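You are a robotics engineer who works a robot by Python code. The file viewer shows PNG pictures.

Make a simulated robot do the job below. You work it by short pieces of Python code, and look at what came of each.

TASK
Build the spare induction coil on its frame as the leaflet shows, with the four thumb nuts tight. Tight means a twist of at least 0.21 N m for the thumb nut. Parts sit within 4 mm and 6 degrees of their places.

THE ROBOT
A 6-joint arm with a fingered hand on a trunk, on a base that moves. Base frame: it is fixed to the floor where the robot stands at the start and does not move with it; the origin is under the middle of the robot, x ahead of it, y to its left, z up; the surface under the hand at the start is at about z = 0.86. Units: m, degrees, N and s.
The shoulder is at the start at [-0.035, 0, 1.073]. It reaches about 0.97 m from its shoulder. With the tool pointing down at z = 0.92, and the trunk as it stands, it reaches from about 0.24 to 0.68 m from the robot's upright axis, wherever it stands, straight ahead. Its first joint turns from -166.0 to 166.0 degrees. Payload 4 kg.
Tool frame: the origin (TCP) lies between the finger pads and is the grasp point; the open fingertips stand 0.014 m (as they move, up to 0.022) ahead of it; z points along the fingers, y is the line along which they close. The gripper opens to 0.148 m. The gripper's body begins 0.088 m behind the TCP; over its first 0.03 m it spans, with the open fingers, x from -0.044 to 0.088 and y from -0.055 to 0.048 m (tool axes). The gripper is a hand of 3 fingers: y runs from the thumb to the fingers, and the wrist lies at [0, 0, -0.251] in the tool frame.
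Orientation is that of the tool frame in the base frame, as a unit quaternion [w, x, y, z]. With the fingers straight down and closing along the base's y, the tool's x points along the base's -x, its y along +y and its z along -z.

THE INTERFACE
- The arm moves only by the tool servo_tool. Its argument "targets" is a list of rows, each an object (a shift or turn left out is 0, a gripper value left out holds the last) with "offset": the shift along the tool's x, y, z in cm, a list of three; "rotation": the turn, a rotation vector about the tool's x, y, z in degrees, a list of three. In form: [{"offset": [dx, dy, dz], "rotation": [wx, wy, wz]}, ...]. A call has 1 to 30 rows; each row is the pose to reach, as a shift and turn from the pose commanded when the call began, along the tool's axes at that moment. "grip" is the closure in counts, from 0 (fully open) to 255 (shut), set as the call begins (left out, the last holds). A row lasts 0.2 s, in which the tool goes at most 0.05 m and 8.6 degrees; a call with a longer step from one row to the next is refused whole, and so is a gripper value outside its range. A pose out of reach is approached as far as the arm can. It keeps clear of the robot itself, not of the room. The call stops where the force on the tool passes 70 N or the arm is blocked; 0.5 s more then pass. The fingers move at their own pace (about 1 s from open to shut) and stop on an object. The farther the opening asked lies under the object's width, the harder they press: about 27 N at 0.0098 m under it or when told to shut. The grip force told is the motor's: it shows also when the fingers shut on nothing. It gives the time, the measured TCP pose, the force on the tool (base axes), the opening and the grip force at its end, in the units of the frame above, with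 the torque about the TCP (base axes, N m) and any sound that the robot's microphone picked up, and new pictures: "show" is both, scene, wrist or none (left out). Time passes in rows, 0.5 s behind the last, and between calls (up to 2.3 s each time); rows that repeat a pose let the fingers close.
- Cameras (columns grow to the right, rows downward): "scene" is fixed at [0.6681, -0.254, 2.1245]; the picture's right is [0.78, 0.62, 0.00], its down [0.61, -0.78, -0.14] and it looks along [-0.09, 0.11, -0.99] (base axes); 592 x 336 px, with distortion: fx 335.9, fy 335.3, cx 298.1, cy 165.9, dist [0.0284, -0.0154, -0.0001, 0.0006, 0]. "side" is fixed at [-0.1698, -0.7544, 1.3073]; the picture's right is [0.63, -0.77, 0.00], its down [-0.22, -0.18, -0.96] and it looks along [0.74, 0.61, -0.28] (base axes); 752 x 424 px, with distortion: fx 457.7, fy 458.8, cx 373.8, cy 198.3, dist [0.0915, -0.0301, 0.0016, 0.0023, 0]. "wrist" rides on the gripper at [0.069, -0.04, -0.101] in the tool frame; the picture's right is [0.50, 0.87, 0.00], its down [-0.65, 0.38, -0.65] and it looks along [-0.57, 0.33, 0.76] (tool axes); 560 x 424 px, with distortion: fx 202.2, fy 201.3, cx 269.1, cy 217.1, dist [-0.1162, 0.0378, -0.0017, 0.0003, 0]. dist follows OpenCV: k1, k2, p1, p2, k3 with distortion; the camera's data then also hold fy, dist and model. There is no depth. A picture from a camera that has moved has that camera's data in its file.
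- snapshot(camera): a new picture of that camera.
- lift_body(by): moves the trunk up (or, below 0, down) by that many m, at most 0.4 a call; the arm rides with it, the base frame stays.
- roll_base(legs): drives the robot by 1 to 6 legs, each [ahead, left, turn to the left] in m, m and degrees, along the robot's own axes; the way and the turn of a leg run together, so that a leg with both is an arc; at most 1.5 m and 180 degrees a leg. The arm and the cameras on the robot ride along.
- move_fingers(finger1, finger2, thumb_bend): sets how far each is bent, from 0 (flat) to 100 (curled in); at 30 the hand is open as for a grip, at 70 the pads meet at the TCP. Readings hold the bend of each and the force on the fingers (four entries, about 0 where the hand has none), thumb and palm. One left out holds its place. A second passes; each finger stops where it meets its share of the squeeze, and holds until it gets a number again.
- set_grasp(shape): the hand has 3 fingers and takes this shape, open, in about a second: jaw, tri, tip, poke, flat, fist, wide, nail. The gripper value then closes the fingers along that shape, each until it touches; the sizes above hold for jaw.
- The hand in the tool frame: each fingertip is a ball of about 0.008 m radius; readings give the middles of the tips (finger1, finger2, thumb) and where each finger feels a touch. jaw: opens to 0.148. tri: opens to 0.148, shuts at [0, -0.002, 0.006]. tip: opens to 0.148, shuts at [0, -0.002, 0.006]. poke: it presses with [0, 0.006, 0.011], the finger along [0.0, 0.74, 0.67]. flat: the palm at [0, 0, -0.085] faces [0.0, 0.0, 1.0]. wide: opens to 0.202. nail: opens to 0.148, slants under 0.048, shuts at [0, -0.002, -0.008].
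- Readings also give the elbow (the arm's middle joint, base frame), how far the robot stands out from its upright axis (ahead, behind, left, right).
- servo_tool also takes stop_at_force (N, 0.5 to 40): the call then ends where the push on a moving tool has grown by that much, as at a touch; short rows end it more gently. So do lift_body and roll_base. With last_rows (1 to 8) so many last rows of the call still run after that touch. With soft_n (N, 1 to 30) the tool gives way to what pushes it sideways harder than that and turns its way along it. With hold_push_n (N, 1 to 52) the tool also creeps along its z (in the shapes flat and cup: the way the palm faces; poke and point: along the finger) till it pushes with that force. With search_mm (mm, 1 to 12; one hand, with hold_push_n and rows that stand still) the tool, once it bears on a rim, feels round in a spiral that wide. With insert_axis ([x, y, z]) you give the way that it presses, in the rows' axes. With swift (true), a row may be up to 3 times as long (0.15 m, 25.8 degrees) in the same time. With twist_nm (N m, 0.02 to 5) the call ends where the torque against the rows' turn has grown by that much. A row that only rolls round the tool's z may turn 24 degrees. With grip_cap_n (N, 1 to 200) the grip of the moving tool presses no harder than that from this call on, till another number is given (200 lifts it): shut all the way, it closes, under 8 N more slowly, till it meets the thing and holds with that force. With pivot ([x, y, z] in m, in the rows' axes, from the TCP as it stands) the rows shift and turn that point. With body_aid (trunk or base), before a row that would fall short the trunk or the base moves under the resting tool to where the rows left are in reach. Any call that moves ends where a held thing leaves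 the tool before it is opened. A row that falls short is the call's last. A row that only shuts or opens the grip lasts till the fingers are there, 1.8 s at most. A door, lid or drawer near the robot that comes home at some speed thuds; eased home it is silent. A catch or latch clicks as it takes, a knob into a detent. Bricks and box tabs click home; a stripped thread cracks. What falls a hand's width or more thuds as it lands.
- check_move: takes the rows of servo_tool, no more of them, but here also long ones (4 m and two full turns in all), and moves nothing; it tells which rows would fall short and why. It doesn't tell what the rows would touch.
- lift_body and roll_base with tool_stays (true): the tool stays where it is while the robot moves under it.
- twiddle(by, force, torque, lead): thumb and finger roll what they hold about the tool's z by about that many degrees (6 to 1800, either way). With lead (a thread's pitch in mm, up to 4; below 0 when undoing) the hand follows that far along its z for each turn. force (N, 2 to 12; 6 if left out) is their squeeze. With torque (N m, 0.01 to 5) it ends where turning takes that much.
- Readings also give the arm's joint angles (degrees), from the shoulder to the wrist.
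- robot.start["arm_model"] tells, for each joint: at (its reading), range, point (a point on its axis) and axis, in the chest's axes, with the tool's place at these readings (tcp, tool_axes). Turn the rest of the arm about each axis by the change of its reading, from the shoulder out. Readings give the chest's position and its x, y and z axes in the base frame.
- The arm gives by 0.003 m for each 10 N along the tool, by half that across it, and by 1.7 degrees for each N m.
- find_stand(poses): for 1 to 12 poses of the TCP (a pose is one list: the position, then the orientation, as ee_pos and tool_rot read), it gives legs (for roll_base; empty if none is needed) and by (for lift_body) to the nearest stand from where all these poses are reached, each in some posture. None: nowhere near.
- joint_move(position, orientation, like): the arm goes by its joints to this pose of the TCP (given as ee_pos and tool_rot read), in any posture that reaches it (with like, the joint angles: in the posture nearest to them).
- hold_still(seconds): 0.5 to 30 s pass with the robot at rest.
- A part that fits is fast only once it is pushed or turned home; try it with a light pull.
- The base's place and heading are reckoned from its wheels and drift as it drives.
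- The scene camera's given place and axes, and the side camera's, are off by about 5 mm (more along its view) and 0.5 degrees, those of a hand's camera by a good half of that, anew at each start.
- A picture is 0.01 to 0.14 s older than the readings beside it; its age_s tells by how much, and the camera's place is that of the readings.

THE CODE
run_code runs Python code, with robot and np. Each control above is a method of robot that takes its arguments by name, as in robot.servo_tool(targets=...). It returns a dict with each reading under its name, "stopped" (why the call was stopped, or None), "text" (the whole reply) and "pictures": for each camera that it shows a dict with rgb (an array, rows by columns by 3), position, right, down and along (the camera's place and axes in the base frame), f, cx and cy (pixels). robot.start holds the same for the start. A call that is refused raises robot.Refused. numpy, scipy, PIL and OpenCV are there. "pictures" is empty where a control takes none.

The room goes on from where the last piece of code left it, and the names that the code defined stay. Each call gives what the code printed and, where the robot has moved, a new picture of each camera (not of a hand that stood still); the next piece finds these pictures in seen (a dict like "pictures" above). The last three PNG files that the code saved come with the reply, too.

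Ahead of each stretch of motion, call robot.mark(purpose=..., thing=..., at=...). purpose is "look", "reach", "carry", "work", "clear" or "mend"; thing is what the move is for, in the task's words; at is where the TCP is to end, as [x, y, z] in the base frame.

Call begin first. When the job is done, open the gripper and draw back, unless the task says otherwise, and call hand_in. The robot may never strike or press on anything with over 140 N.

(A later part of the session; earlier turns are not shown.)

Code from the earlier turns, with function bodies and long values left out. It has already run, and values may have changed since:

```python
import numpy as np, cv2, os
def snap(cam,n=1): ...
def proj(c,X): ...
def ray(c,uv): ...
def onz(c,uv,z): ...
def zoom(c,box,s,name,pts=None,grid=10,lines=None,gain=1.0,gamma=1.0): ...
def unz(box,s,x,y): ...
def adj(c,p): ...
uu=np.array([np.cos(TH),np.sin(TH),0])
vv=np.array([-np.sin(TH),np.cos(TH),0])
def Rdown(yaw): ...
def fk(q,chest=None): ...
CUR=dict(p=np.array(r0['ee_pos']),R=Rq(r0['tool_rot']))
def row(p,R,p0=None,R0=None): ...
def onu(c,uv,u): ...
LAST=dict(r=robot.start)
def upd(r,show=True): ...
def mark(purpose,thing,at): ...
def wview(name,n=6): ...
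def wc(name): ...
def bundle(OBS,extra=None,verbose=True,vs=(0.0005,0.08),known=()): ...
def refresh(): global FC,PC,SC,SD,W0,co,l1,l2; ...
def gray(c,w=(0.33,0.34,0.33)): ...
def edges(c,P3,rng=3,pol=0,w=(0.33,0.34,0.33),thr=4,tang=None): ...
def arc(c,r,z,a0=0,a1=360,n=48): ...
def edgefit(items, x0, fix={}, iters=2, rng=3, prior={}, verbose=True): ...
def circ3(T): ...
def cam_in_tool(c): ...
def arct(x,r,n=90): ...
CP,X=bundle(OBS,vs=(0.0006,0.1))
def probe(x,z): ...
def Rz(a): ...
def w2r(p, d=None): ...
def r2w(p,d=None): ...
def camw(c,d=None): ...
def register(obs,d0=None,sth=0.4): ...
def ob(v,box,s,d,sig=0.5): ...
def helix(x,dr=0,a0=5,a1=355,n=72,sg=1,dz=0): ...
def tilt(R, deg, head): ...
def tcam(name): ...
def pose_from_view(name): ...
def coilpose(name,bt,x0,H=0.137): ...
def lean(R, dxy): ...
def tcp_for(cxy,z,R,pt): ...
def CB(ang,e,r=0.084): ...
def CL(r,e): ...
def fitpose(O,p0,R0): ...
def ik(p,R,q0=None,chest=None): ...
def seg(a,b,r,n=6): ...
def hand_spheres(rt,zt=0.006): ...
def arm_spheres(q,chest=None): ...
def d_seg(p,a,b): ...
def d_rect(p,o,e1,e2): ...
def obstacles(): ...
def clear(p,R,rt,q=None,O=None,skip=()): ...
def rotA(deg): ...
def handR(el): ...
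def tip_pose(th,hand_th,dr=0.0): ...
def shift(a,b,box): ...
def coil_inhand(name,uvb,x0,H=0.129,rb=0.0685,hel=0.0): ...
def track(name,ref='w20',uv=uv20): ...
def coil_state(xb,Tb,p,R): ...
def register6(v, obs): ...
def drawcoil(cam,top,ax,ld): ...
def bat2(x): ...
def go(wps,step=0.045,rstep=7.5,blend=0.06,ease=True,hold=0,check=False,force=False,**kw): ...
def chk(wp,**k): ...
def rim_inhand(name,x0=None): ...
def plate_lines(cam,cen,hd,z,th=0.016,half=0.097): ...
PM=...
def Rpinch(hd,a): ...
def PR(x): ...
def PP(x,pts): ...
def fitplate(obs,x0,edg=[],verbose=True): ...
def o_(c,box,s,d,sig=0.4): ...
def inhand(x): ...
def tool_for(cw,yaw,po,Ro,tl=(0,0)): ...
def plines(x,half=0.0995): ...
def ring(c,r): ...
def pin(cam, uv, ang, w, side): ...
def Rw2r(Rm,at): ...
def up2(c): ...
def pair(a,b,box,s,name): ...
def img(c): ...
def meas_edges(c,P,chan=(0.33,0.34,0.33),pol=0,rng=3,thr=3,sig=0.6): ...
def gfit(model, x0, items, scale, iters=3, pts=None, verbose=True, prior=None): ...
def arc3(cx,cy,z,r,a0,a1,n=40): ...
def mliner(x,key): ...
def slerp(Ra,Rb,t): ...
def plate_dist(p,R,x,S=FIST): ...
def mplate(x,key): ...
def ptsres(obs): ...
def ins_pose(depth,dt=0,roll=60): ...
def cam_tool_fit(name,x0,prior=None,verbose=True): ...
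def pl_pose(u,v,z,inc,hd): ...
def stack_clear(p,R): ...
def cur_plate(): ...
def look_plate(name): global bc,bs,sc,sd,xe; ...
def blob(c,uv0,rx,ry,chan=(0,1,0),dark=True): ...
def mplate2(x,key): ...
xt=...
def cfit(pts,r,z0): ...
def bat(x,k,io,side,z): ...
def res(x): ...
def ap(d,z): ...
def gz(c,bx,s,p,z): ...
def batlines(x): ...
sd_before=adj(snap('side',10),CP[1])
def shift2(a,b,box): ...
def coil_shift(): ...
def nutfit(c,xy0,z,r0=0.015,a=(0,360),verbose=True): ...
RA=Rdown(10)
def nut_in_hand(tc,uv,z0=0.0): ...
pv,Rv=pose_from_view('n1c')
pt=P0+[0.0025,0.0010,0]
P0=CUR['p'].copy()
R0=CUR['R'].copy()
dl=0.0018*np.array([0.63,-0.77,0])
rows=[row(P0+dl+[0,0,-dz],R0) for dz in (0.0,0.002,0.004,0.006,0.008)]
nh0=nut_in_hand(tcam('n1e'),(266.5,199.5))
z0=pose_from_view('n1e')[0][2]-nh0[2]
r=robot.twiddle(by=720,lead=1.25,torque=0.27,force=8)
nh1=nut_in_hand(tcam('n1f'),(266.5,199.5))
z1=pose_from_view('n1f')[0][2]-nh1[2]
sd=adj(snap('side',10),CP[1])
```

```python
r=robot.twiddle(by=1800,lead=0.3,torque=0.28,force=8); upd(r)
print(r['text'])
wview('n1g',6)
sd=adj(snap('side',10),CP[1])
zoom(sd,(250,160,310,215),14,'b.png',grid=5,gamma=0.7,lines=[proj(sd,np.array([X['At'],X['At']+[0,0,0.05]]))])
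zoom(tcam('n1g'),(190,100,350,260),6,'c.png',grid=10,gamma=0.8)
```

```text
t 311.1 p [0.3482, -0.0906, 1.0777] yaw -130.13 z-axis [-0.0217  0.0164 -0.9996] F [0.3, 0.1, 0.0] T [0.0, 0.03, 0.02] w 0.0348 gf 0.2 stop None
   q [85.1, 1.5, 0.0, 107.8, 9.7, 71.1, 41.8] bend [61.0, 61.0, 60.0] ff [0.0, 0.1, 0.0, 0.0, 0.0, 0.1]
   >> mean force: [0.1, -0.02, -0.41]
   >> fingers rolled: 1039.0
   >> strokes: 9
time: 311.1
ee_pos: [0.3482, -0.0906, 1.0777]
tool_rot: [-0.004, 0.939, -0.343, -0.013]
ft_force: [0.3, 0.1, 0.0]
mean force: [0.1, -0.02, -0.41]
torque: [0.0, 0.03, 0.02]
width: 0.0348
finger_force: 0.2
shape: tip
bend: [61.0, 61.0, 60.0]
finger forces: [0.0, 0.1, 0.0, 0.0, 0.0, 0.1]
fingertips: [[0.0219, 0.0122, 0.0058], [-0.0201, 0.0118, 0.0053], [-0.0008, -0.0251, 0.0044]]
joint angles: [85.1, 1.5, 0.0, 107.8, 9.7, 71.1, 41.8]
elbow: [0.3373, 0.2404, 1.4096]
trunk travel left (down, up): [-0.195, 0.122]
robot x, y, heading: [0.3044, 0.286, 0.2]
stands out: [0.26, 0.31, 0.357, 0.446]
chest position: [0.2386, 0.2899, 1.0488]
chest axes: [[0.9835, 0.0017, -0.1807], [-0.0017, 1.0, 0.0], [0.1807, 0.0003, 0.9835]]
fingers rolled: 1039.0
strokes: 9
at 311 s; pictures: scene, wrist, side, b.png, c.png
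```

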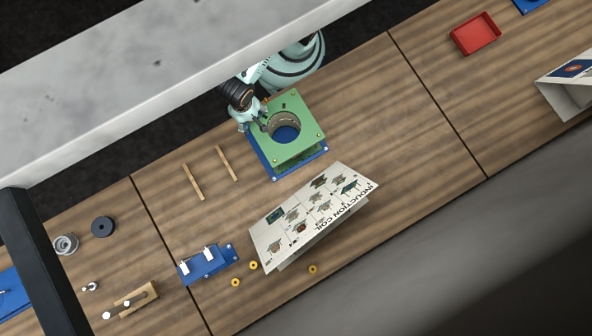

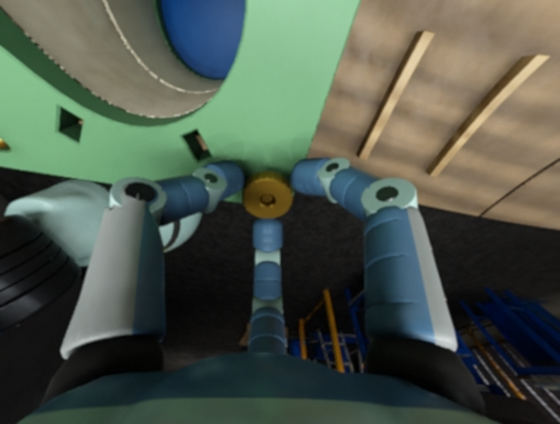

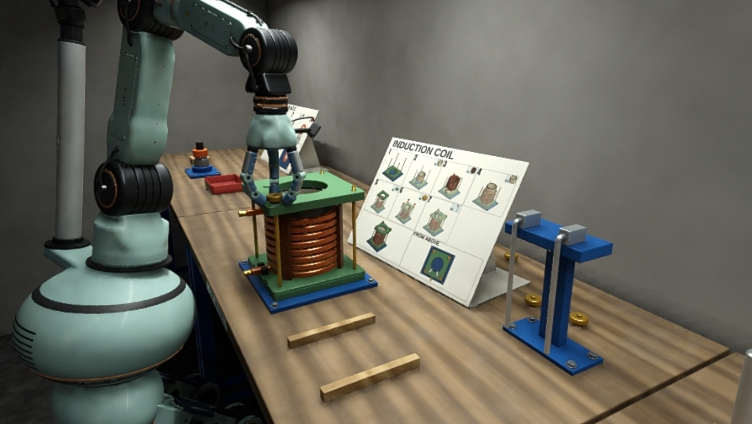

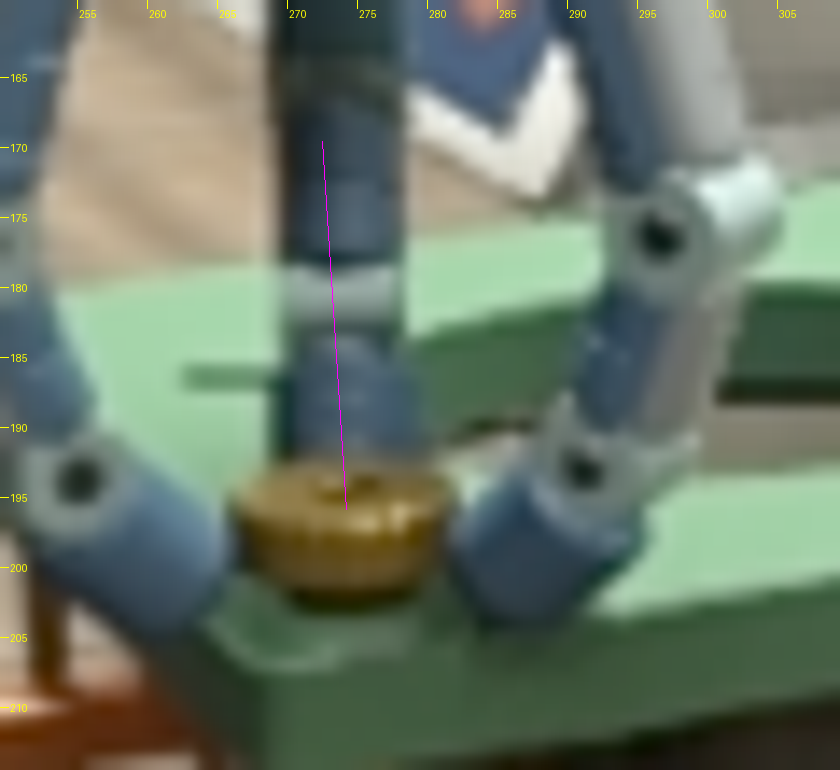

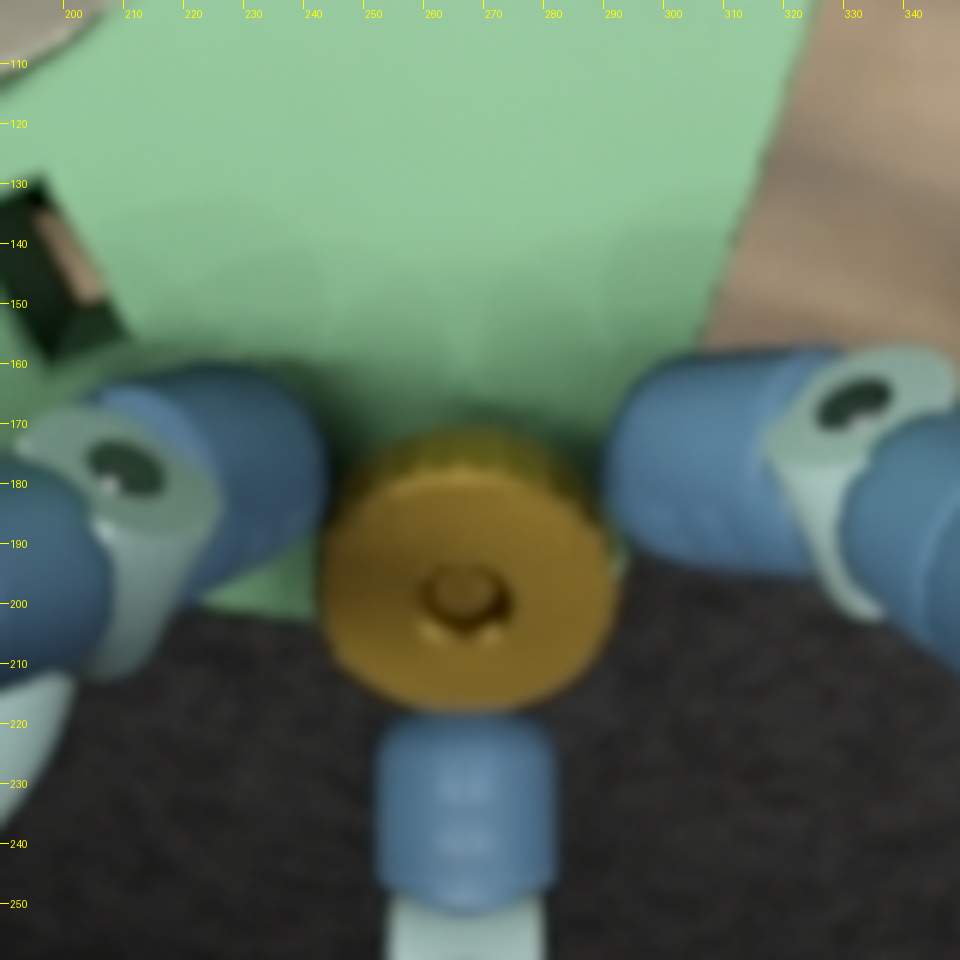

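```python
print({k:v for k,v in r.items() if k not in ('text','pictures')})
sd=adj(snap('side',10),CP[1]); sc=adj(snap('scene',10),CP[0])
zoom(sd,(230,160,375,225),10,'a.png',grid=5,gamma=0.7,lines=[proj(sd,l) for l in plines(xt[:6],xt[6])])
zoom(sd_before,(230,160,375,225),10,'b.png',grid=5,gamma=0.7,lines=[proj(sd,l) for l in plines(xt[:6],xt[6])])
```

```text
{'stopped': None, 'time': 311.1, 'ee_pos': [0.3482, -0.0906, 1.0777], 'tool_rot': [-0.004, 0.939, -0.343, -0.013], 'ft_force': [0.3, 0.1, 0.0], 'mean force': [0.1, -0.02, -0.41], 'torque': [0.0, 0.03, 0.02], 'width': 0.0348, 'finger_force': 0.2, 'shape': 'tip', 'bend': [61.0, 61.0, 60.0], 'finger forces': [0.0, 0.1, 0.0, 0.0, 0.0, 0.1], 'fingertips': [[0.0219, 0.0122, 0.0058], [-0.0201, 0.0118, 0.0053], [-0.0008, -0.0251, 0.0044]], 'joint angles': [85.1, 1.5, 0.0, 107.8, 9.7, 71.1, 41.8], 'elbow': [0.3373, 0.2404, 1.4096], 'trunk travel left (down, up)': [-0.195, 0.122], 'robot x, y, heading': [0.3044, 0.286, 0.2], 'stands out': [0.26, 0.31, 0.357, 0.446], 'chest position': [0.2386, 0.2899, 1.0488], 'chest axes': [[0.9835, 0.0017, -0.1807], [-0.0017, 1.0, 0.0], [0.1807, 0.0003, 0.9835]], 'fingers rolled': 1039.0, 'strokes': 9}
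at 311 s; pictures: a.png, b.png
```

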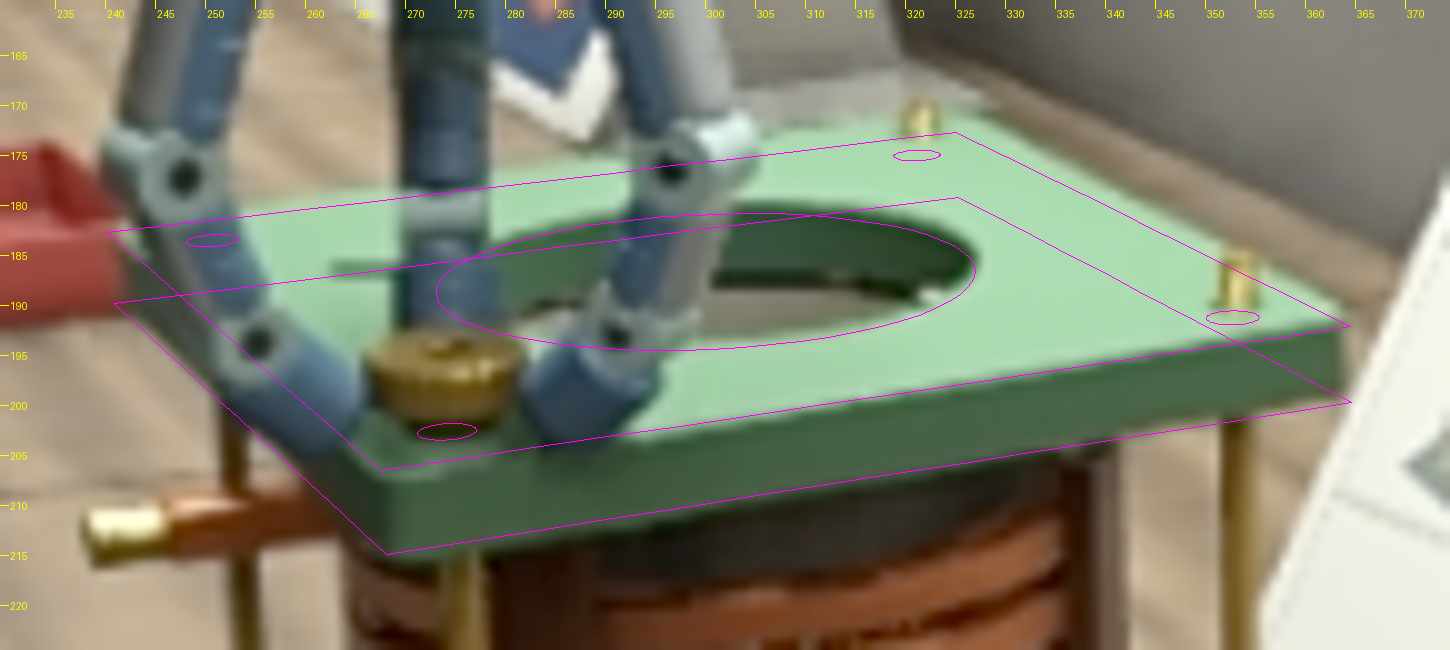

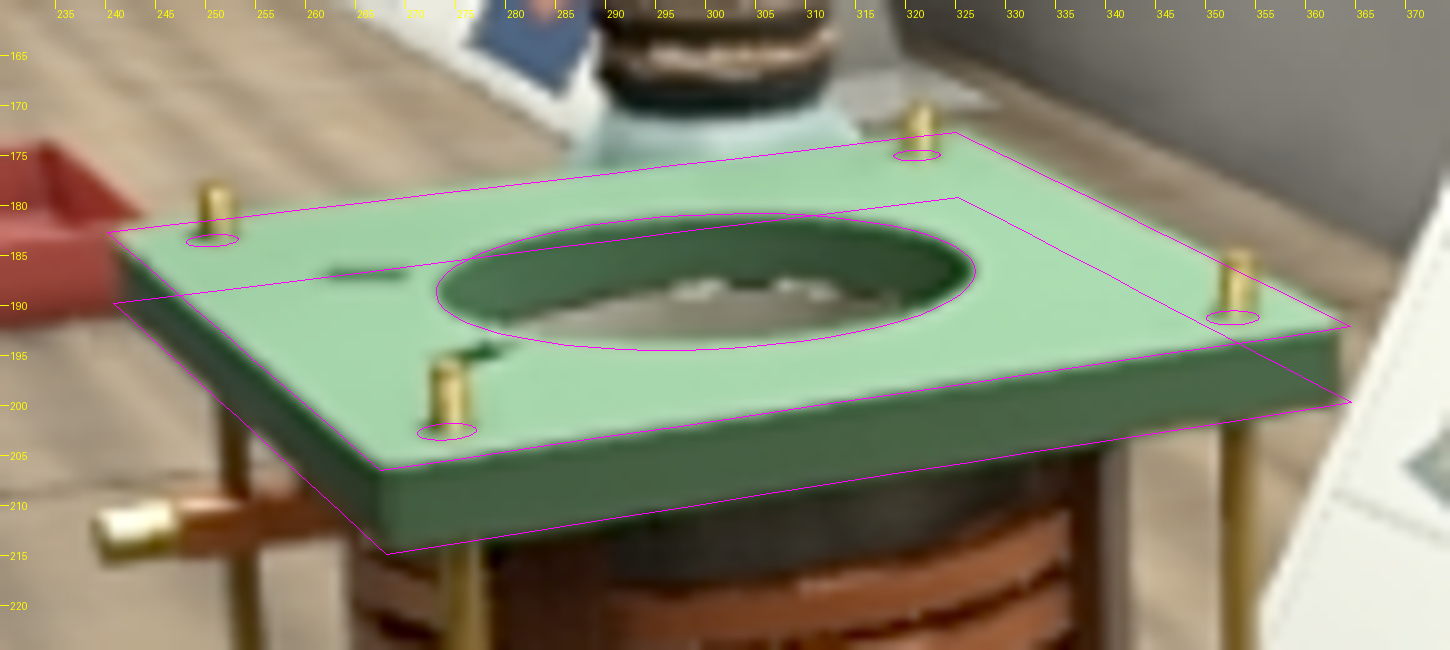

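```python
sd=adj(snap('side',24),CP[1])
zoom(sd,(258,186,292,214),32,'a.png',grid=2,gamma=0.45)
G=dict(chan=(0,1,0),rng=2.2)
def fit_top(sd,x0,items=None):
    it=items or [(sd,('R',-0.04,0.085),G,0.4),(sd,('F',-0.085,0.0),G,0.4),(sd,('R',-0.085,0.085,-0.016),G,0.4),(sd,('F',-0.085,0.085,-0.016),G,0.4),(sd,('K',-0.085,0.085),dict(chan=(-0.5,1,-0.5),rng=2.5),0.4),(sd,('bore',-40,30),G,0.4)]
    return gfit(mplate2,x0,it,[.001,.001,.001,.3,.3,.3,.001,.001],prior={0:(xt[0],0.0005),1:(xt[1],0.0005),3:(xt[3],0.2),6:(xt[6],0.0001),7:(xt[7],0.0001)},iters=4)[0]
xa=fit_top(sd_before,xt)
x0=xt.copy(); x0[2]+=0.0015; x0[4]+=0.5; x0[5]-=1.1
xb_=fit_top(sd,x0)
print(np.round(1000*(PP(xb_[:6],[PM['h'+k] for k in 'ABCD'])-PP(xa[:6],[PM['h'+k] for k in 'ABCD']))[:,2],2))
zoom(sd,(230,160,375,225),10,'b.png',grid=5,gamma=0.7,lines=[proj(sd,l) for l in plines(xb_[:6],xb_[6])])
```

```text
x [  0.4496  -0.0477   1.0613 -21.2199   0.1887  -0.2915   0.1003   0.0551] n [25, 25, 25, 18, 25, 40] med|r| 0.24 sd [0.0004 0.0005 0.0002 0.1741 0.1486 0.0891 0.0001 0.0003]
x [  0.4496  -0.048    1.0626 -21.4036   0.6263  -1.8343   0.1003   0.0557] n [25, 13, 25, 17, 25, 40] med|r| 0.25 sd [0.0005 0.0006 0.0003 0.156  0.1475 0.1085 0.0002 0.0001]
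[-1.95  0.84  4.51  1.72]
at 311 s; pictures: a.png, b.png
```

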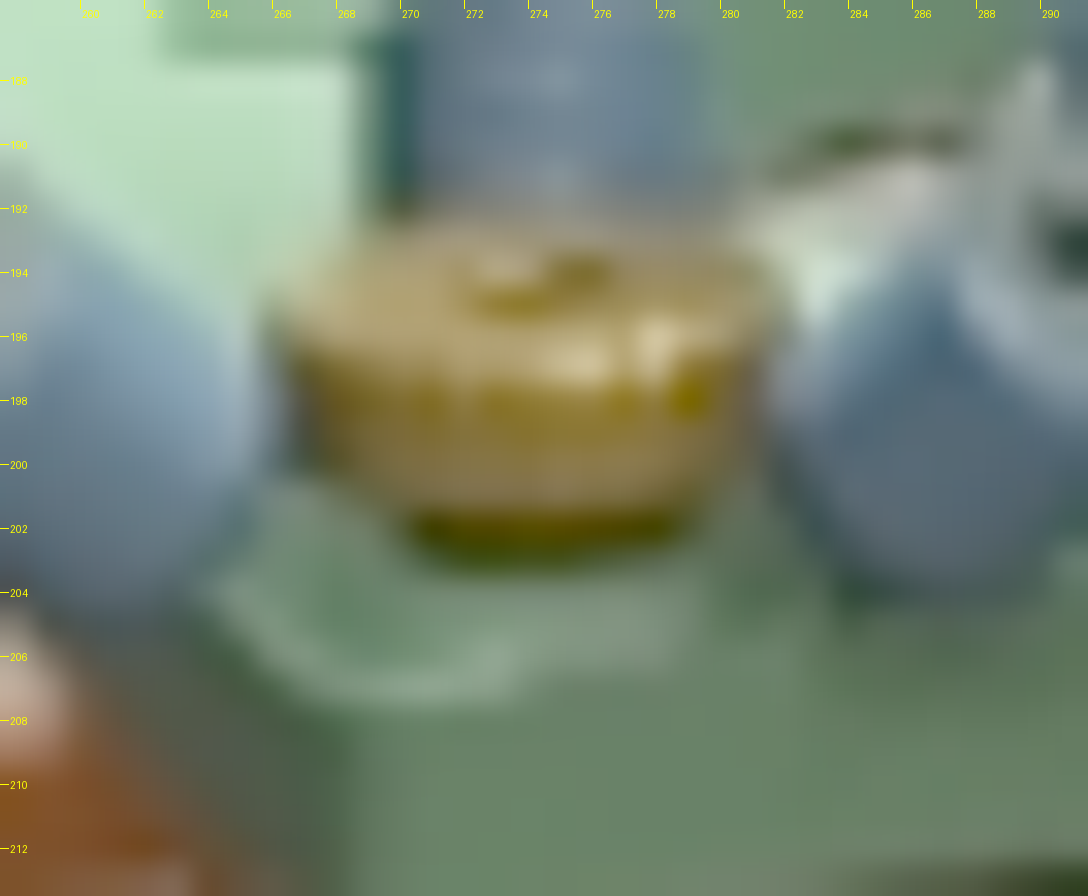

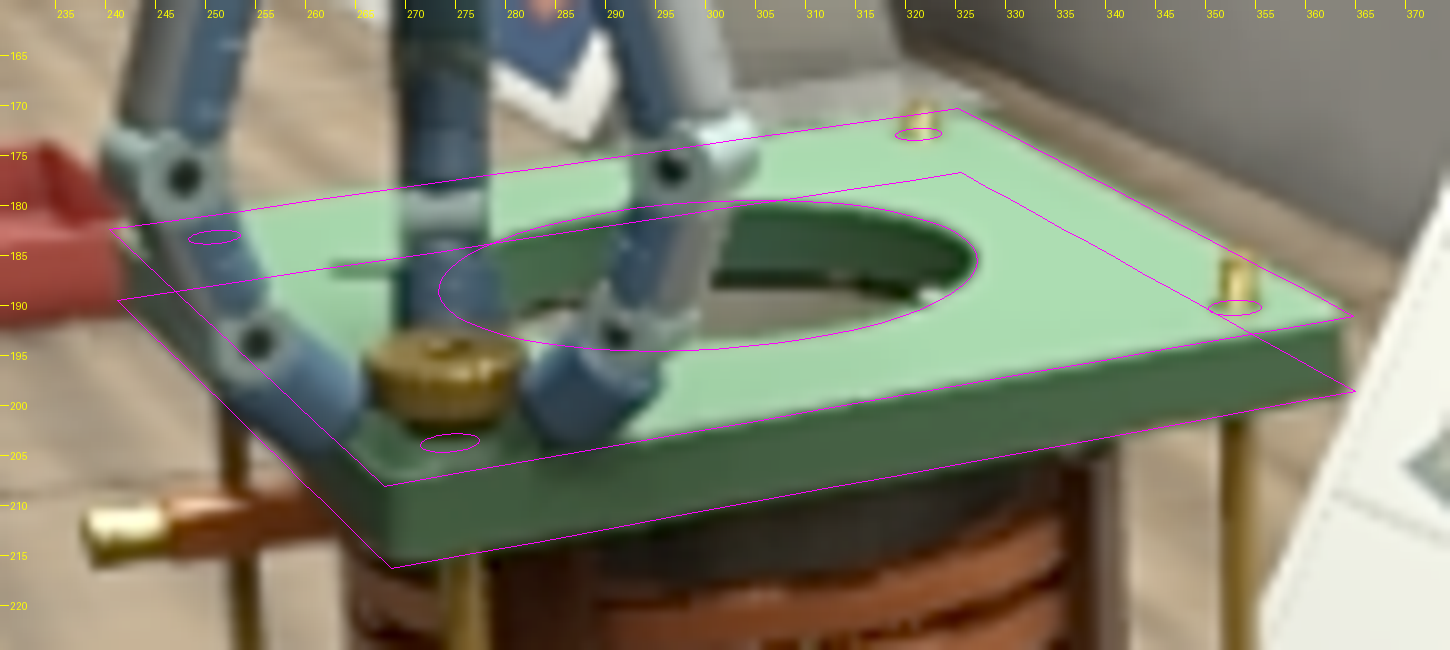

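```python
def yaw_of(R): return np.degrees(np.arctan2(R[1,1],R[0,1]))
def j7(): return LAST['r']['joint angles'][6]
def roll_rows(deg,dz=0,step=24):
    n=int(np.ceil(abs(deg)/step)); return [{"offset":[0,0,100*dz*(i+1)/n],"rotation":[0,0,deg*(i+1)/n]} for i in range(n)]
def tact(r):
    T=np.array(r['fingertips'])[:,:2]
    A=2*(T[1:]-T[0]); b=(T[1:]**2).sum(1)-(T[0]**2).sum(); c_=np.linalg.solve(A,b); return c_,np.linalg.norm(T[0]-c_)
pv,Rv=pose_from_view('n1g'); CUR['p'],CUR['R']=(pv+CUR['p'])/2,Rv
axA=CUR['p']+CUR['R']@np.array([0.002,-0.001,0.005]); print(axA)
mark('mend','thumb nut',[axA[0],axA[1],1.0805])
y0=yaw_of(CUR['R'])
tgt=np.array([axA[0],axA[1],1.0805])
rows=[row(tgt,Rdown(y0-5))]
try:
    r=robot.servo_tool(targets=rows+[row(tgt,Rdown(y0-5-a)) for a in np.arange(1,15)*8.2],grip=188); upd(r)
except robot.Refused as e: print(e)
r=robot.servo_tool(targets=[{"offset":[0,0,0]}],grip=255,grip_cap_n=10); upd(r); print(tact(r))
```

```text
[ 0.3492 -0.0914  1.0724]
t 314.5 p [0.3506, -0.0899, 1.0792] yaw 110.15 z-axis [-0.0013 -0.0043 -1.    ] F [-0.1, 0.5, 0.4] T [0.0, 0.0, -0.03] w 0.0407 gf 0.1 stop None
   q [85.5, 0.6, 0.0, 108.5, 11.0, 70.2, 160.8] bend [60.0, 59.0, 59.0] ff [0.1, 0.0, 0.0, 0.0, 0.0, 0.0]
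   >> joints allow a turn about the tool's z of: [10.0, -330.0]
t 316.0 p [0.3504, -0.0899, 1.0791] yaw 110.28 z-axis [-0.0013 -0.0043 -1.    ] F [-0.7, 0.7, -0.6] T [0.0, 0.03, -0.02] w 0.0262 gf 6.9 stop None
   q [85.5, 0.6, 0.0, 108.5, 11.0, 70.2, 160.6] bend [62.0, 64.0, 63.0] ff [5.2, 5.0, 0.0, 0.0, 4.8, 0.1]
   >> mean force: [0.03, 0.44, 0.12]
   >> touch: [[0.0147, 0.0087, 0.0054], [-0.0106, 0.0061, 0.0066], [-0.0014, -0.0146, 0.0058]]
   >> joints allow a turn about the tool's z of: [10.0, -330.0]
(array([0.0017, 0.0007]), np.float64(0.020284253539209884))
at 316 s; pictures: scene, wrist, side
```

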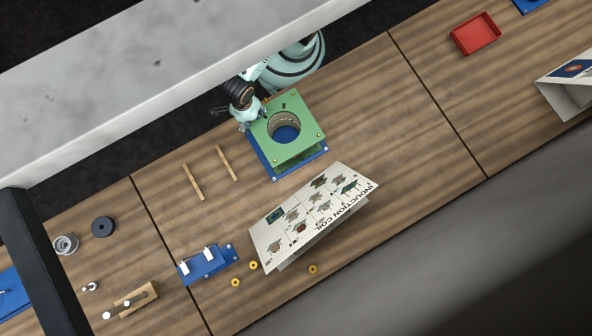

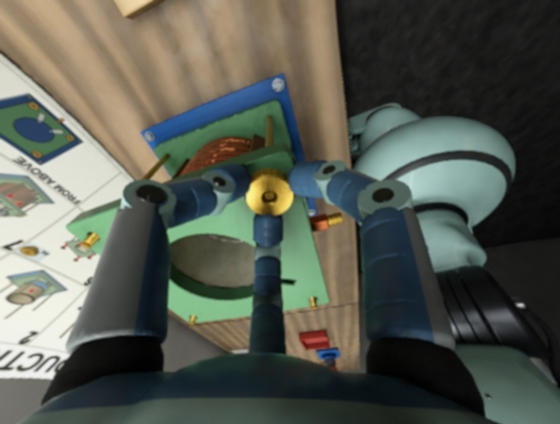

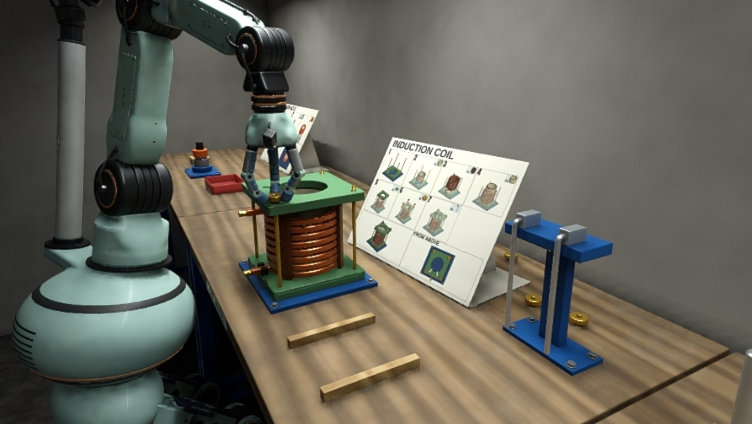

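```python
c_,_=tact(r)
try:
    r=robot.servo_tool(targets=roll_rows(-325,-0.0011,18),pivot=[c_[0],c_[1],0],twist_nm=0.5); upd(r)
except robot.Refused as e:
    print('refused',e)
print(tact(r))
sd=adj(snap('side',16),CP[1])
xb2=fit_top(sd,(xa+xb_)/2)
print(np.round(1000*(PP(xb2[:6],[PM['h'+k] for k in 'ABCD'])-PP(xa[:6],[PM['h'+k] for k in 'ABCD']))[:,2],2))
zoom(sd,(230,160,375,225),10,'b.png',grid=5,gamma=0.7,lines=[proj(sd,l) for l in plines(xt[:6],xt[6])])
```

```text
t 320.3 p [0.3498, -0.0925, 1.0802] yaw 75.30 z-axis [ 0.002  -0.0003 -1.    ] F [0.5, 0.5, 0.6] T [0.0, 0.0, -0.03] w 0.0255 gf 10.0 stop None
   q [85.7, 0.8, 0.0, 108.1, 11.1, 70.6, -164.5] bend [63.0, 64.0, 63.0] ff [8.7, 7.7, 0.1, 0.1, 8.4, 0.0]
   >> touch: [[0.0139, 0.0093, 0.0053], [-0.0103, 0.0073, 0.0056], [-0.0013, -0.0137, 0.0048]]
   >> joints allow a turn about the tool's z of: [330.0, 0.0]
(array([0.0021, 0.0004]), np.float64(0.020083393319242544))
x [  0.4494  -0.0498   1.0616 -21.0788   0.2143  -0.1484   0.1003   0.0546] n [25, 22, 25, 19, 25, 40] med|r| 0.25 sd [0.0005 0.0007 0.0003 0.2425 0.1683 0.0933 0.0001 0.0004]
[0.55 0.47 0.06 0.14]
at 320 s; pictures: scene, wrist, side, b.png
```

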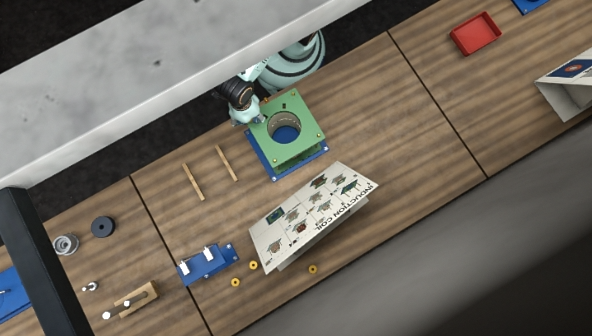

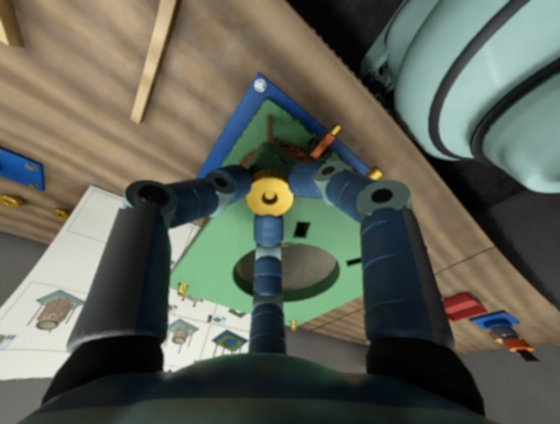

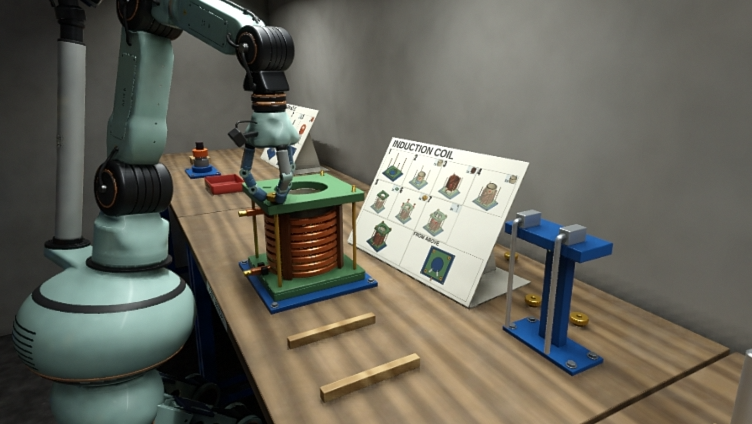

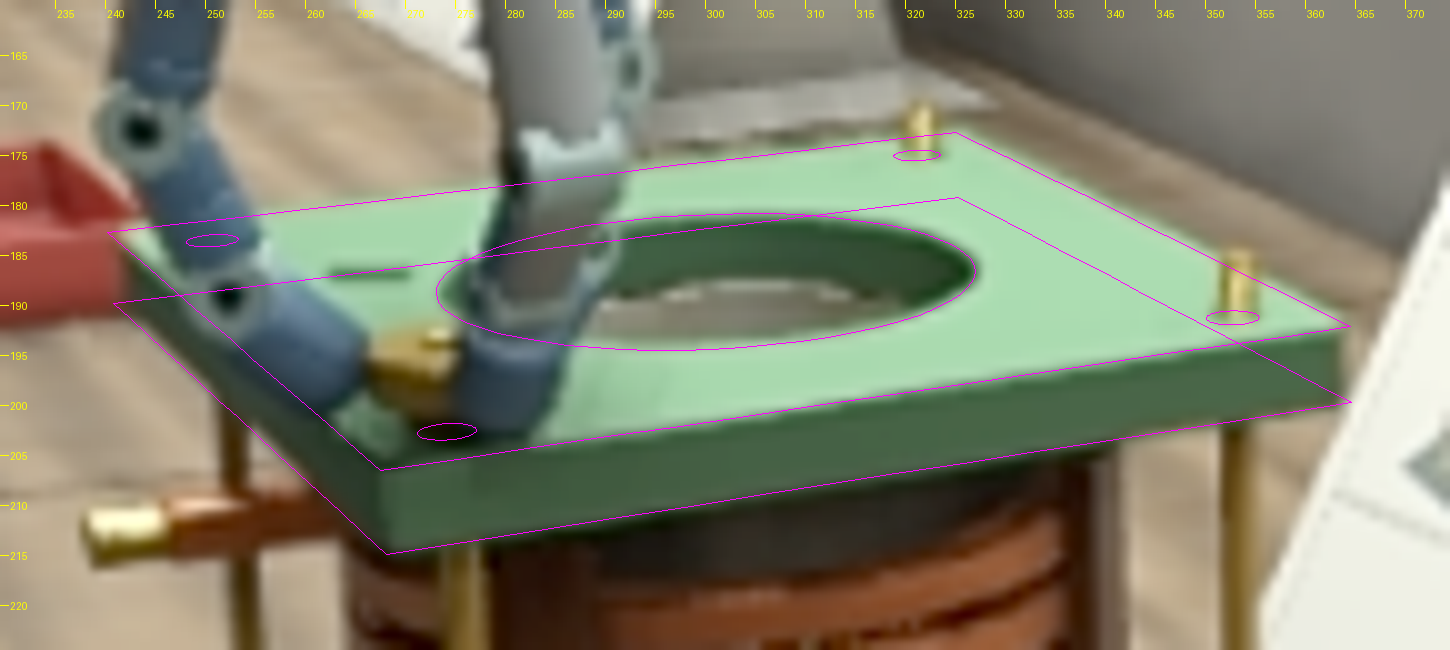

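```python
sd=adj(snap('side',16),CP[1]); sc=adj(snap('scene',16),CP[0])
zoom(sd,(455,195,625,385),6,'a.png',grid=10,gamma=0.8)
zoom(sc,(165,220,330,300),9,'b.png',grid=10,gamma=0.8)
print({k:np.round(v,4) for k,v in X.items()})
O=obstacles(); print(type(O), O.keys() if isinstance(O,dict) else len(O))
```

```text
{'Af': array([ 0.3439, -0.094 ,  0.8888]), 'At': array([ 0.3438, -0.0943,  1.0738]), 'Bf': array([0.404 , 0.0596, 0.8887]), 'Bt': array([0.4039, 0.0596, 1.0738]), 'Cf': array([ 0.5574, -0.0011,  0.8888]), 'Ct': array([ 0.5575, -0.0011,  1.0737]), 'Df': array([ 0.4969, -0.1547,  0.8889]), 'Dt': array([ 0.497 , -0.1546,  1.0738]), 'L1': array([ 0.7928, -0.0234,  1.1255]), 'L2': array([0.6469, 0.0118, 0.8633]), 'L3': array([ 0.6951, -0.434 ,  1.1255]), 'L4': array([ 0.5485, -0.3987,  0.8642]), 'bA': array([ 0.3115, -0.1159,  0.8722]), 'bB': array([0.3943, 0.0965, 0.8723]), 'bC': array([0.5881, 0.0207, 0.8702]), 'bD': array([ 0.5049, -0.1926,  0.8723]), 'hA': array([ 0.1925, -0.3695,  0.8925]), 'hB': array([ 0.2527, -0.2163,  0.8926]), 'hC': array([ 0.406 , -0.2764,  0.8926]), 'hD': array([ 0.3458, -0.4296,  0.8924]), 'lb': array([0.8213, 0.1859, 0.8656]), 'lt': array([0.8204, 0.1853, 0.9952]), 'n1': array([0.795 , 0.3898, 0.8749]), 'n2': array([ 0.6432, -0.4845,  0.875 ]), 'n3': array([ 0.6302, -0.5707,  0.875 ]), 'n4': array([ 0.8216, -0.3641,  0.8749]), 'r1': array([ 0.531 , -0.491 ,  0.8689]), 'r2': array([ 0.5759, -0.5083,  0.8694]), 'r3': array([ 0.5333, -0.619 ,  0.8691]), 'sA': array([ 0.2277, -0.3337,  0.8925]), 'sB': array([ 0.2542, -0.2659,  0.8924])}
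<class 'dict'> dict_keys(['A', 'B', 'C', 'D', 'leaf', 'table', 'wall'])
at 320 s; pictures: a.png, b.png
```

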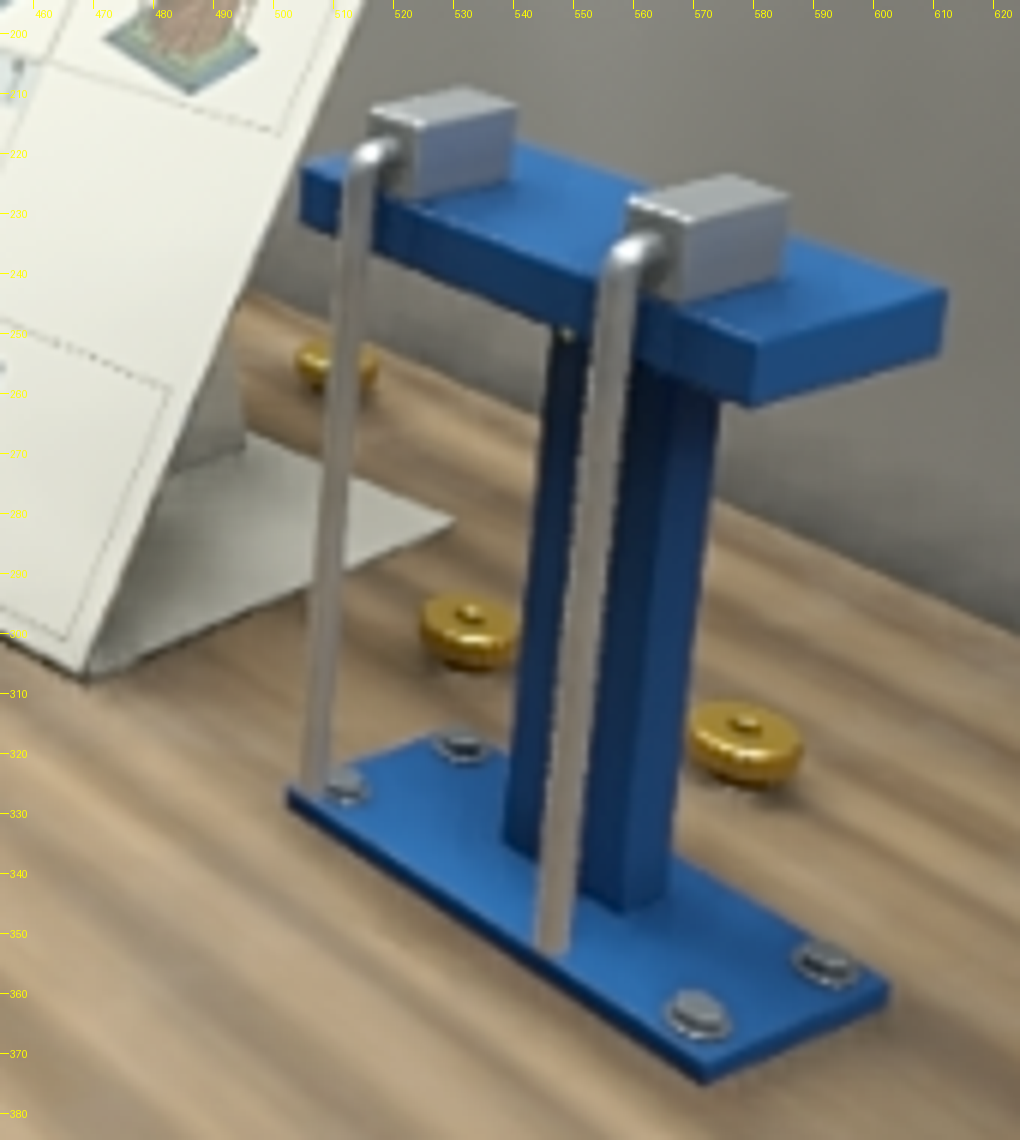

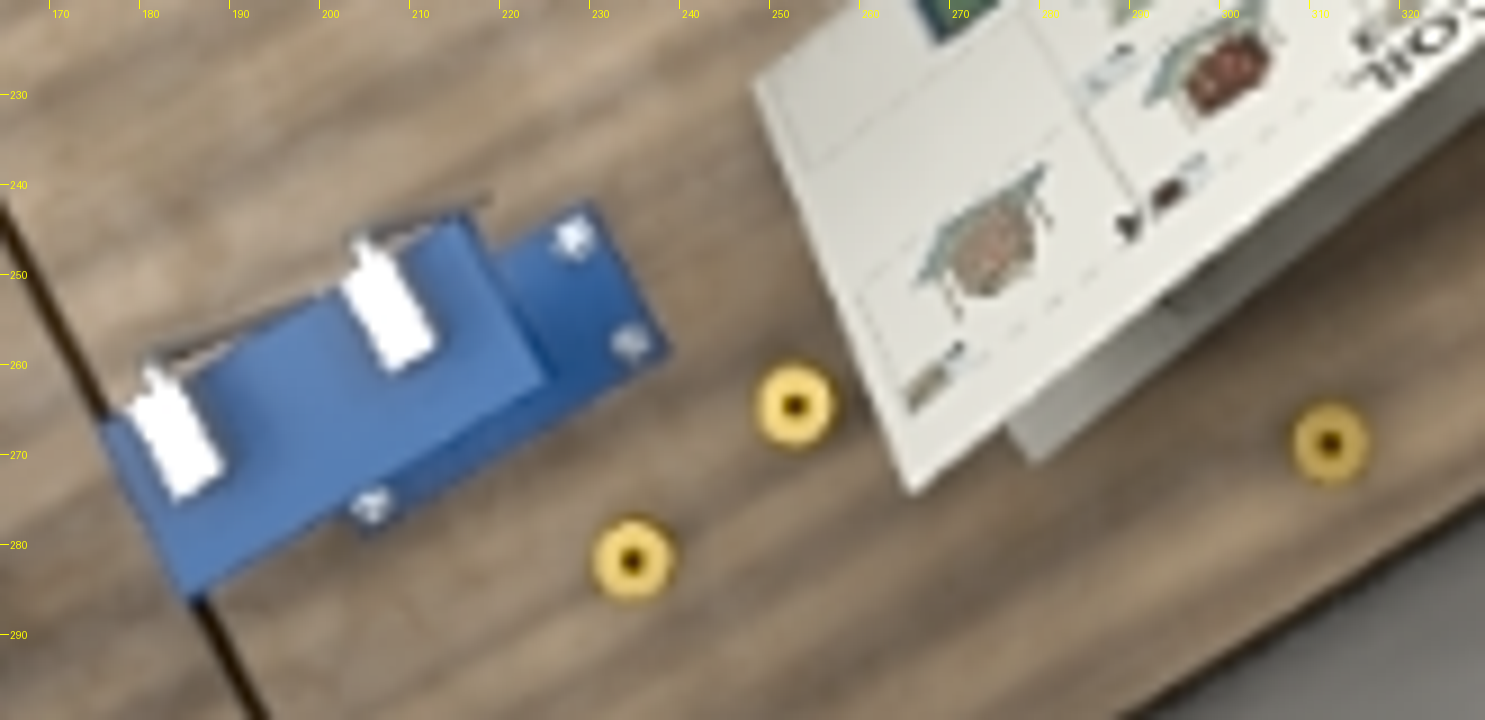

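```python
bsd=(455,195,625,385); bsc=(165,220,330,300)
def tri2(obs):
    A=np.zeros((3,3)); b=np.zeros(3)
    for c,uv in obs:
        d=np.array(ray(c,np.array(uv,float))).reshape(-1)[-3:]; d/=np.linalg.norm(d); M=np.eye(3)-np.outer(d,d); A+=M; b+=M@np.array(c['position'])
    P=np.linalg.solve(A,b); e=[np.linalg.norm(proj(c,P[None])[0]-uv) for c,uv in obs]
    return P,np.round(e,1)
def UV(P): return np.round([P[:2]@uu[:2],P[:2]@vv[:2],P[2]],4)
pairs=dict(rk_FL=((300,167),(455,214)),rk_BL=((515,137),(543,379)),rk_BR=((948,291),(186,600)),rk_FR=((755,344),(102,430)),
 p1_FL=((368,106),(381,253)),p1_FR=((415,124),(341,279)),p1_BR=((519,104),(392,377)),p1_BL=((467,86),(439,351)),
 p2_FL=((625,197),(172,384)),p2_FR=((684,220),(125,408)),p2_BR=((792,197),(178,504)),p2_BL=((732,173),(226,477)),
 p1_bend=((362,153),(361,241)),p2_bend=((622,254),(152,374)),p1_end=((315,785),(489,200)),lf_baseBR=((458,520),(1034,465)),lf_FR=((86,682),(753,86)))
Q={}
for k,(a,b) in pairs.items():
    P,e=tri2([(sd,unz(bsd,6,*a)),(sc,unz(bsc,9,*b))]); Q[k]=P; print(k,np.round(P,4),UV(P),e)
for k,p,z in (('strut foot back',(246,447),0.863),('strut foot front',(176,472),0.863),('p2_end',(553,950),Q['p1_end'][2])):
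    P=np.array(onz(sd,np.array(unz(bsd,6,*p)),z)).reshape(-1); print(k,UV(P))
for k,p,z in (('L3',(913,495),1.1255),('n2',(796,405),0.876),('n3',(633,560),0.876),('n4',(1330,442),0.876),('strut?',(1165,305),0.863)):
    P=np.array(onz(sc,np.array(unz(bsc,9,*p)),z)).reshape(-1); print(k,np.round(P,4),UV(P)); Q[k]=P
```

```text
rk_FL [ 0.5137 -0.4728  1.0587] [ 0.6513 -0.2517  1.0587] [0.2 0.1]
rk_BL [ 0.5752 -0.5022  1.0573] [ 0.7192 -0.2564  1.0573] [3.4 1.8]
rk_BR [ 0.5248 -0.627   1.0586] [ 0.7181 -0.391   1.0586] [0.4 0.2]
rk_FR [ 0.4652 -0.6024  1.0575] [ 0.6536 -0.39    1.0575] [0. 0.]
p1_FL [ 0.5058 -0.4931  1.0822] [ 0.6513 -0.2735  1.0822] [0.1 0.1]
p1_FR [ 0.5006 -0.5079  1.0816] [ 0.6519 -0.2891  1.0816] [0.2 0.1]
p1_BR [ 0.535  -0.5218  1.0814] [ 0.689  -0.2895  1.0814] [0.2 0.1]
p1_BL [ 0.5419 -0.5056  1.0815] [ 0.6895 -0.2718  1.0815] [0.3 0.2]
p2_FL [ 0.4782 -0.5681  1.0817] [ 0.6531 -0.3533  1.0817] [0.7 0.3]
p2_FR [ 0.4709 -0.5837  1.0816] [ 0.6521 -0.3705  1.0816] [0.7 0.3]
p2_BR [ 0.5053 -0.5968  1.0808] [ 0.6889 -0.3701  1.0808] [0.3 0.1]
p2_BL [ 0.5124 -0.5808  1.0813] [ 0.6896 -0.3526  1.0813] [0.1 0. ]
p1_bend [ 0.4963 -0.4965  1.0724] [ 0.6437 -0.2801  1.0724] [0.2 0.1]
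p2_bend [ 0.4686 -0.5724  1.0711] [ 0.6457 -0.3608  1.0711] [1.2 0.5]
p1_end [ 0.4965 -0.4964  0.8873] [ 0.6439 -0.2799  0.8873] [0.2 0.1]
lf_baseBR [ 0.7345 -0.4462  0.8618] [ 0.847  -0.146   0.8618] [0.2 0.1]
lf_FR [ 0.5491 -0.3997  0.8608] [ 0.6573 -0.1706  0.8608] [0.2 0.1]
strut foot back [ 0.8231 -0.0672  0.863 ]
strut foot front [ 0.7851 -0.0713  0.863 ]
p2_end [ 0.641  -0.3632  0.8873]
L3 [ 0.6959 -0.4362  1.1255] [ 0.8074 -0.1508  1.1255]
n2 [ 0.6438 -0.4842  0.876 ] [ 0.7765 -0.2146  0.876 ]
n3 [ 0.6304 -0.5702  0.876 ] [ 0.7955 -0.2995  0.876 ]
n4 [ 0.8215 -0.3635  0.876 ] [ 0.8976 -0.0372  0.876 ]
strut? [ 0.7372 -0.3635  0.863 ] [ 0.8192 -0.068   0.863 ]
at 320 s; pictures: none, as the robot has not moved
```

```python
q=np.array(LAST['r']['joint angles'])
S=arm_spheres(q); print(type(S),len(S)); print(S[:40] if not isinstance(S,tuple) else S)
f=fk(q); print(type(f),len(f)); print(f)
print(hand_spheres(0.02))
sd=adj(snap('side',4),CP[1]); sc=adj(snap('scene',4),CP[0])
zoom(sd,(0,0,380,424),3,'a.png',grid=20,gamma=0.7)
```

```text
<class 'list'> 22
[(array([0.2682, 0.29  , 1.0435]), 0.075), (array([0.2784, 0.2892, 1.0987]), 0.075), (array([0.2887, 0.2884, 1.1539]), 0.075), (array([0.2887, 0.2884, 1.1539]), 0.066), (array([0.2987, 0.2801, 1.2053]), 0.066), (array([0.3088, 0.2718, 1.2566]), 0.066), (array([0.3189, 0.2635, 1.3079]), 0.066), (array([0.329 , 0.2552, 1.3592]), 0.066), (array([0.3391, 0.2469, 1.4106]), 0.066), (array([0.3391, 0.2469, 1.4106]), 0.052), (array([0.3435, 0.1887, 1.4098]), 0.052), (array([0.3479, 0.1304, 1.4091]), 0.052), (array([0.3479, 0.1304, 1.4091]), 0.042), (array([0.3483, 0.1027, 1.3994]), 0.042), (array([0.3486, 0.075 , 1.3896]), 0.042), (array([0.349 , 0.0472, 1.3799]), 0.042), (array([0.3494, 0.0195, 1.3702]), 0.042), (array([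 0.3498, -0.0082,  1.3604]), 0.042), (array([ 0.3501, -0.0359,  1.3507]), 0.042), (array([ 0.3505, -0.0637,  1.341 ]), 0.042), (array([ 0.3509, -0.0914,  1.3312]), 0.042), (array([ 0.3509, -0.0914,  1.3312]), 0.052)]
<class 'tuple'> 3
(array([ 0.1043, -0.3816,  0.0513]), array([[-0.9504,  0.252 ,  0.1821],
       [ 0.2562,  0.9666, -0.0008],
       [-0.1763,  0.0459, -0.9833]]), array([[ 0.03  ,  0.    , -0.1675],
       [ 0.03  ,  0.    ,  0.    ],
       [ 0.0302, -0.0016,  0.1123],
       [ 0.0332, -0.0431,  0.3739],
       [ 0.042 , -0.1597,  0.374 ],
       [ 0.0587, -0.3815,  0.2978],
       [ 0.0714, -0.3815,  0.229 ]]))
[(array([ 0.0277,  0.016 , -0.092 ]), 0.011), (array([ 0.0311,  0.0179, -0.0803]), 0.011), (array([ 0.0345,  0.0199, -0.0687]), 0.011), (array([ 0.0378,  0.0218, -0.057 ]), 0.011), (array([ 0.0412,  0.0238, -0.0453]), 0.011), (array([ 0.0446,  0.0257, -0.0337]), 0.011), (array([ 0.0446,  0.0257, -0.0337]), 0.0105), (array([ 0.0364,  0.021 , -0.0278]), 0.0105), (array([ 0.0281,  0.0162, -0.0219]), 0.0105), (array([ 0.0199,  0.0115, -0.016 ]), 0.0105), (array([ 0.0199,  0.0115, -0.016 ]), 0.0105), (array([ 0.0199,  0.0115, -0.006 ]), 0.0105), (array([0.0199, 0.0115, 0.004 ]), 0.0105), (array([ 0.0286,  0.0165, -0.105 ]), 0.019), (array([-0.0277,  0.016 , -0.092 ]), 0.011), (array([-0.0311,  0.0179, -0.0803]), 0.011), (array([-0.0345,  0.0199, -0.0687]), 0.011), (array([-0.0378,  0.0218, -0.057 ]), 0.011), (array([-0.0412,  0.0238, -0.0453]), 0.011), (array([-0.0446,  0.0257, -0.0337]), 0.011), (array([-0.0446,  0.0257, -0.0337]), 0.0105), (array([-0.0364,  0.021 , -0.0278]), 0.0105), (array([-0.0281,  0.0162, -0.0219]), 0.0105), (array([-0.0199,  0.0115, -0.016 ]), 0.0105), (array([-0.0199,  0.0115, -0.016 ]), 0.0105), (array([-0.0199,  0.0115, -0.006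 ]), 0.0105), (array([-0.0199,  0.0115,  0.004 ]), 0.0105), (array([-0.0286,  0.0165, -0.105 ]), 0.019), (array([-0.   , -0.032, -0.092]), 0.011), (array([-0.    , -0.0359, -0.0803]), 0.011), (array([-0.    , -0.0398, -0.0687]), 0.011), (array([-0.    , -0.0437, -0.057 ]), 0.011), (array([-0.    , -0.0476, -0.0453]), 0.011), (array([-0.    , -0.0515, -0.0337]), 0.011), (array([-0.    , -0.0515, -0.0337]), 0.0105), (array([-0.    , -0.042 , -0.0278]), 0.0105), (array([-0.    , -0.0325, -0.0219]), 0.0105), (array([-0.   , -0.023, -0.016]), 0.0105), (array([-0.   , -0.023, -0.016]), 0.0105), (array([-0.   , -0.023, -0.006]), 0.0105), (array([-0.   , -0.023,  0.004]), 0.0105), (array([-0.   , -0.033, -0.105]), 0.019), (array([ 0.   ,  0.   , -0.125]), 0.042), (array([ 0.    ,  0.    , -0.1575]), 0.042), (array([ 0.  ,  0.  , -0.19]), 0.042), (array([ 0.   ,  0.   , -0.205]), 0.048), (array([ 0.075, -0.043, -0.112]), 0.018), (array([ 0.082, -0.047, -0.122]), 0.018), (array([ 0.05 , -0.029, -0.12 ]), 0.008)]
at 320 s; pictures: a.png
```

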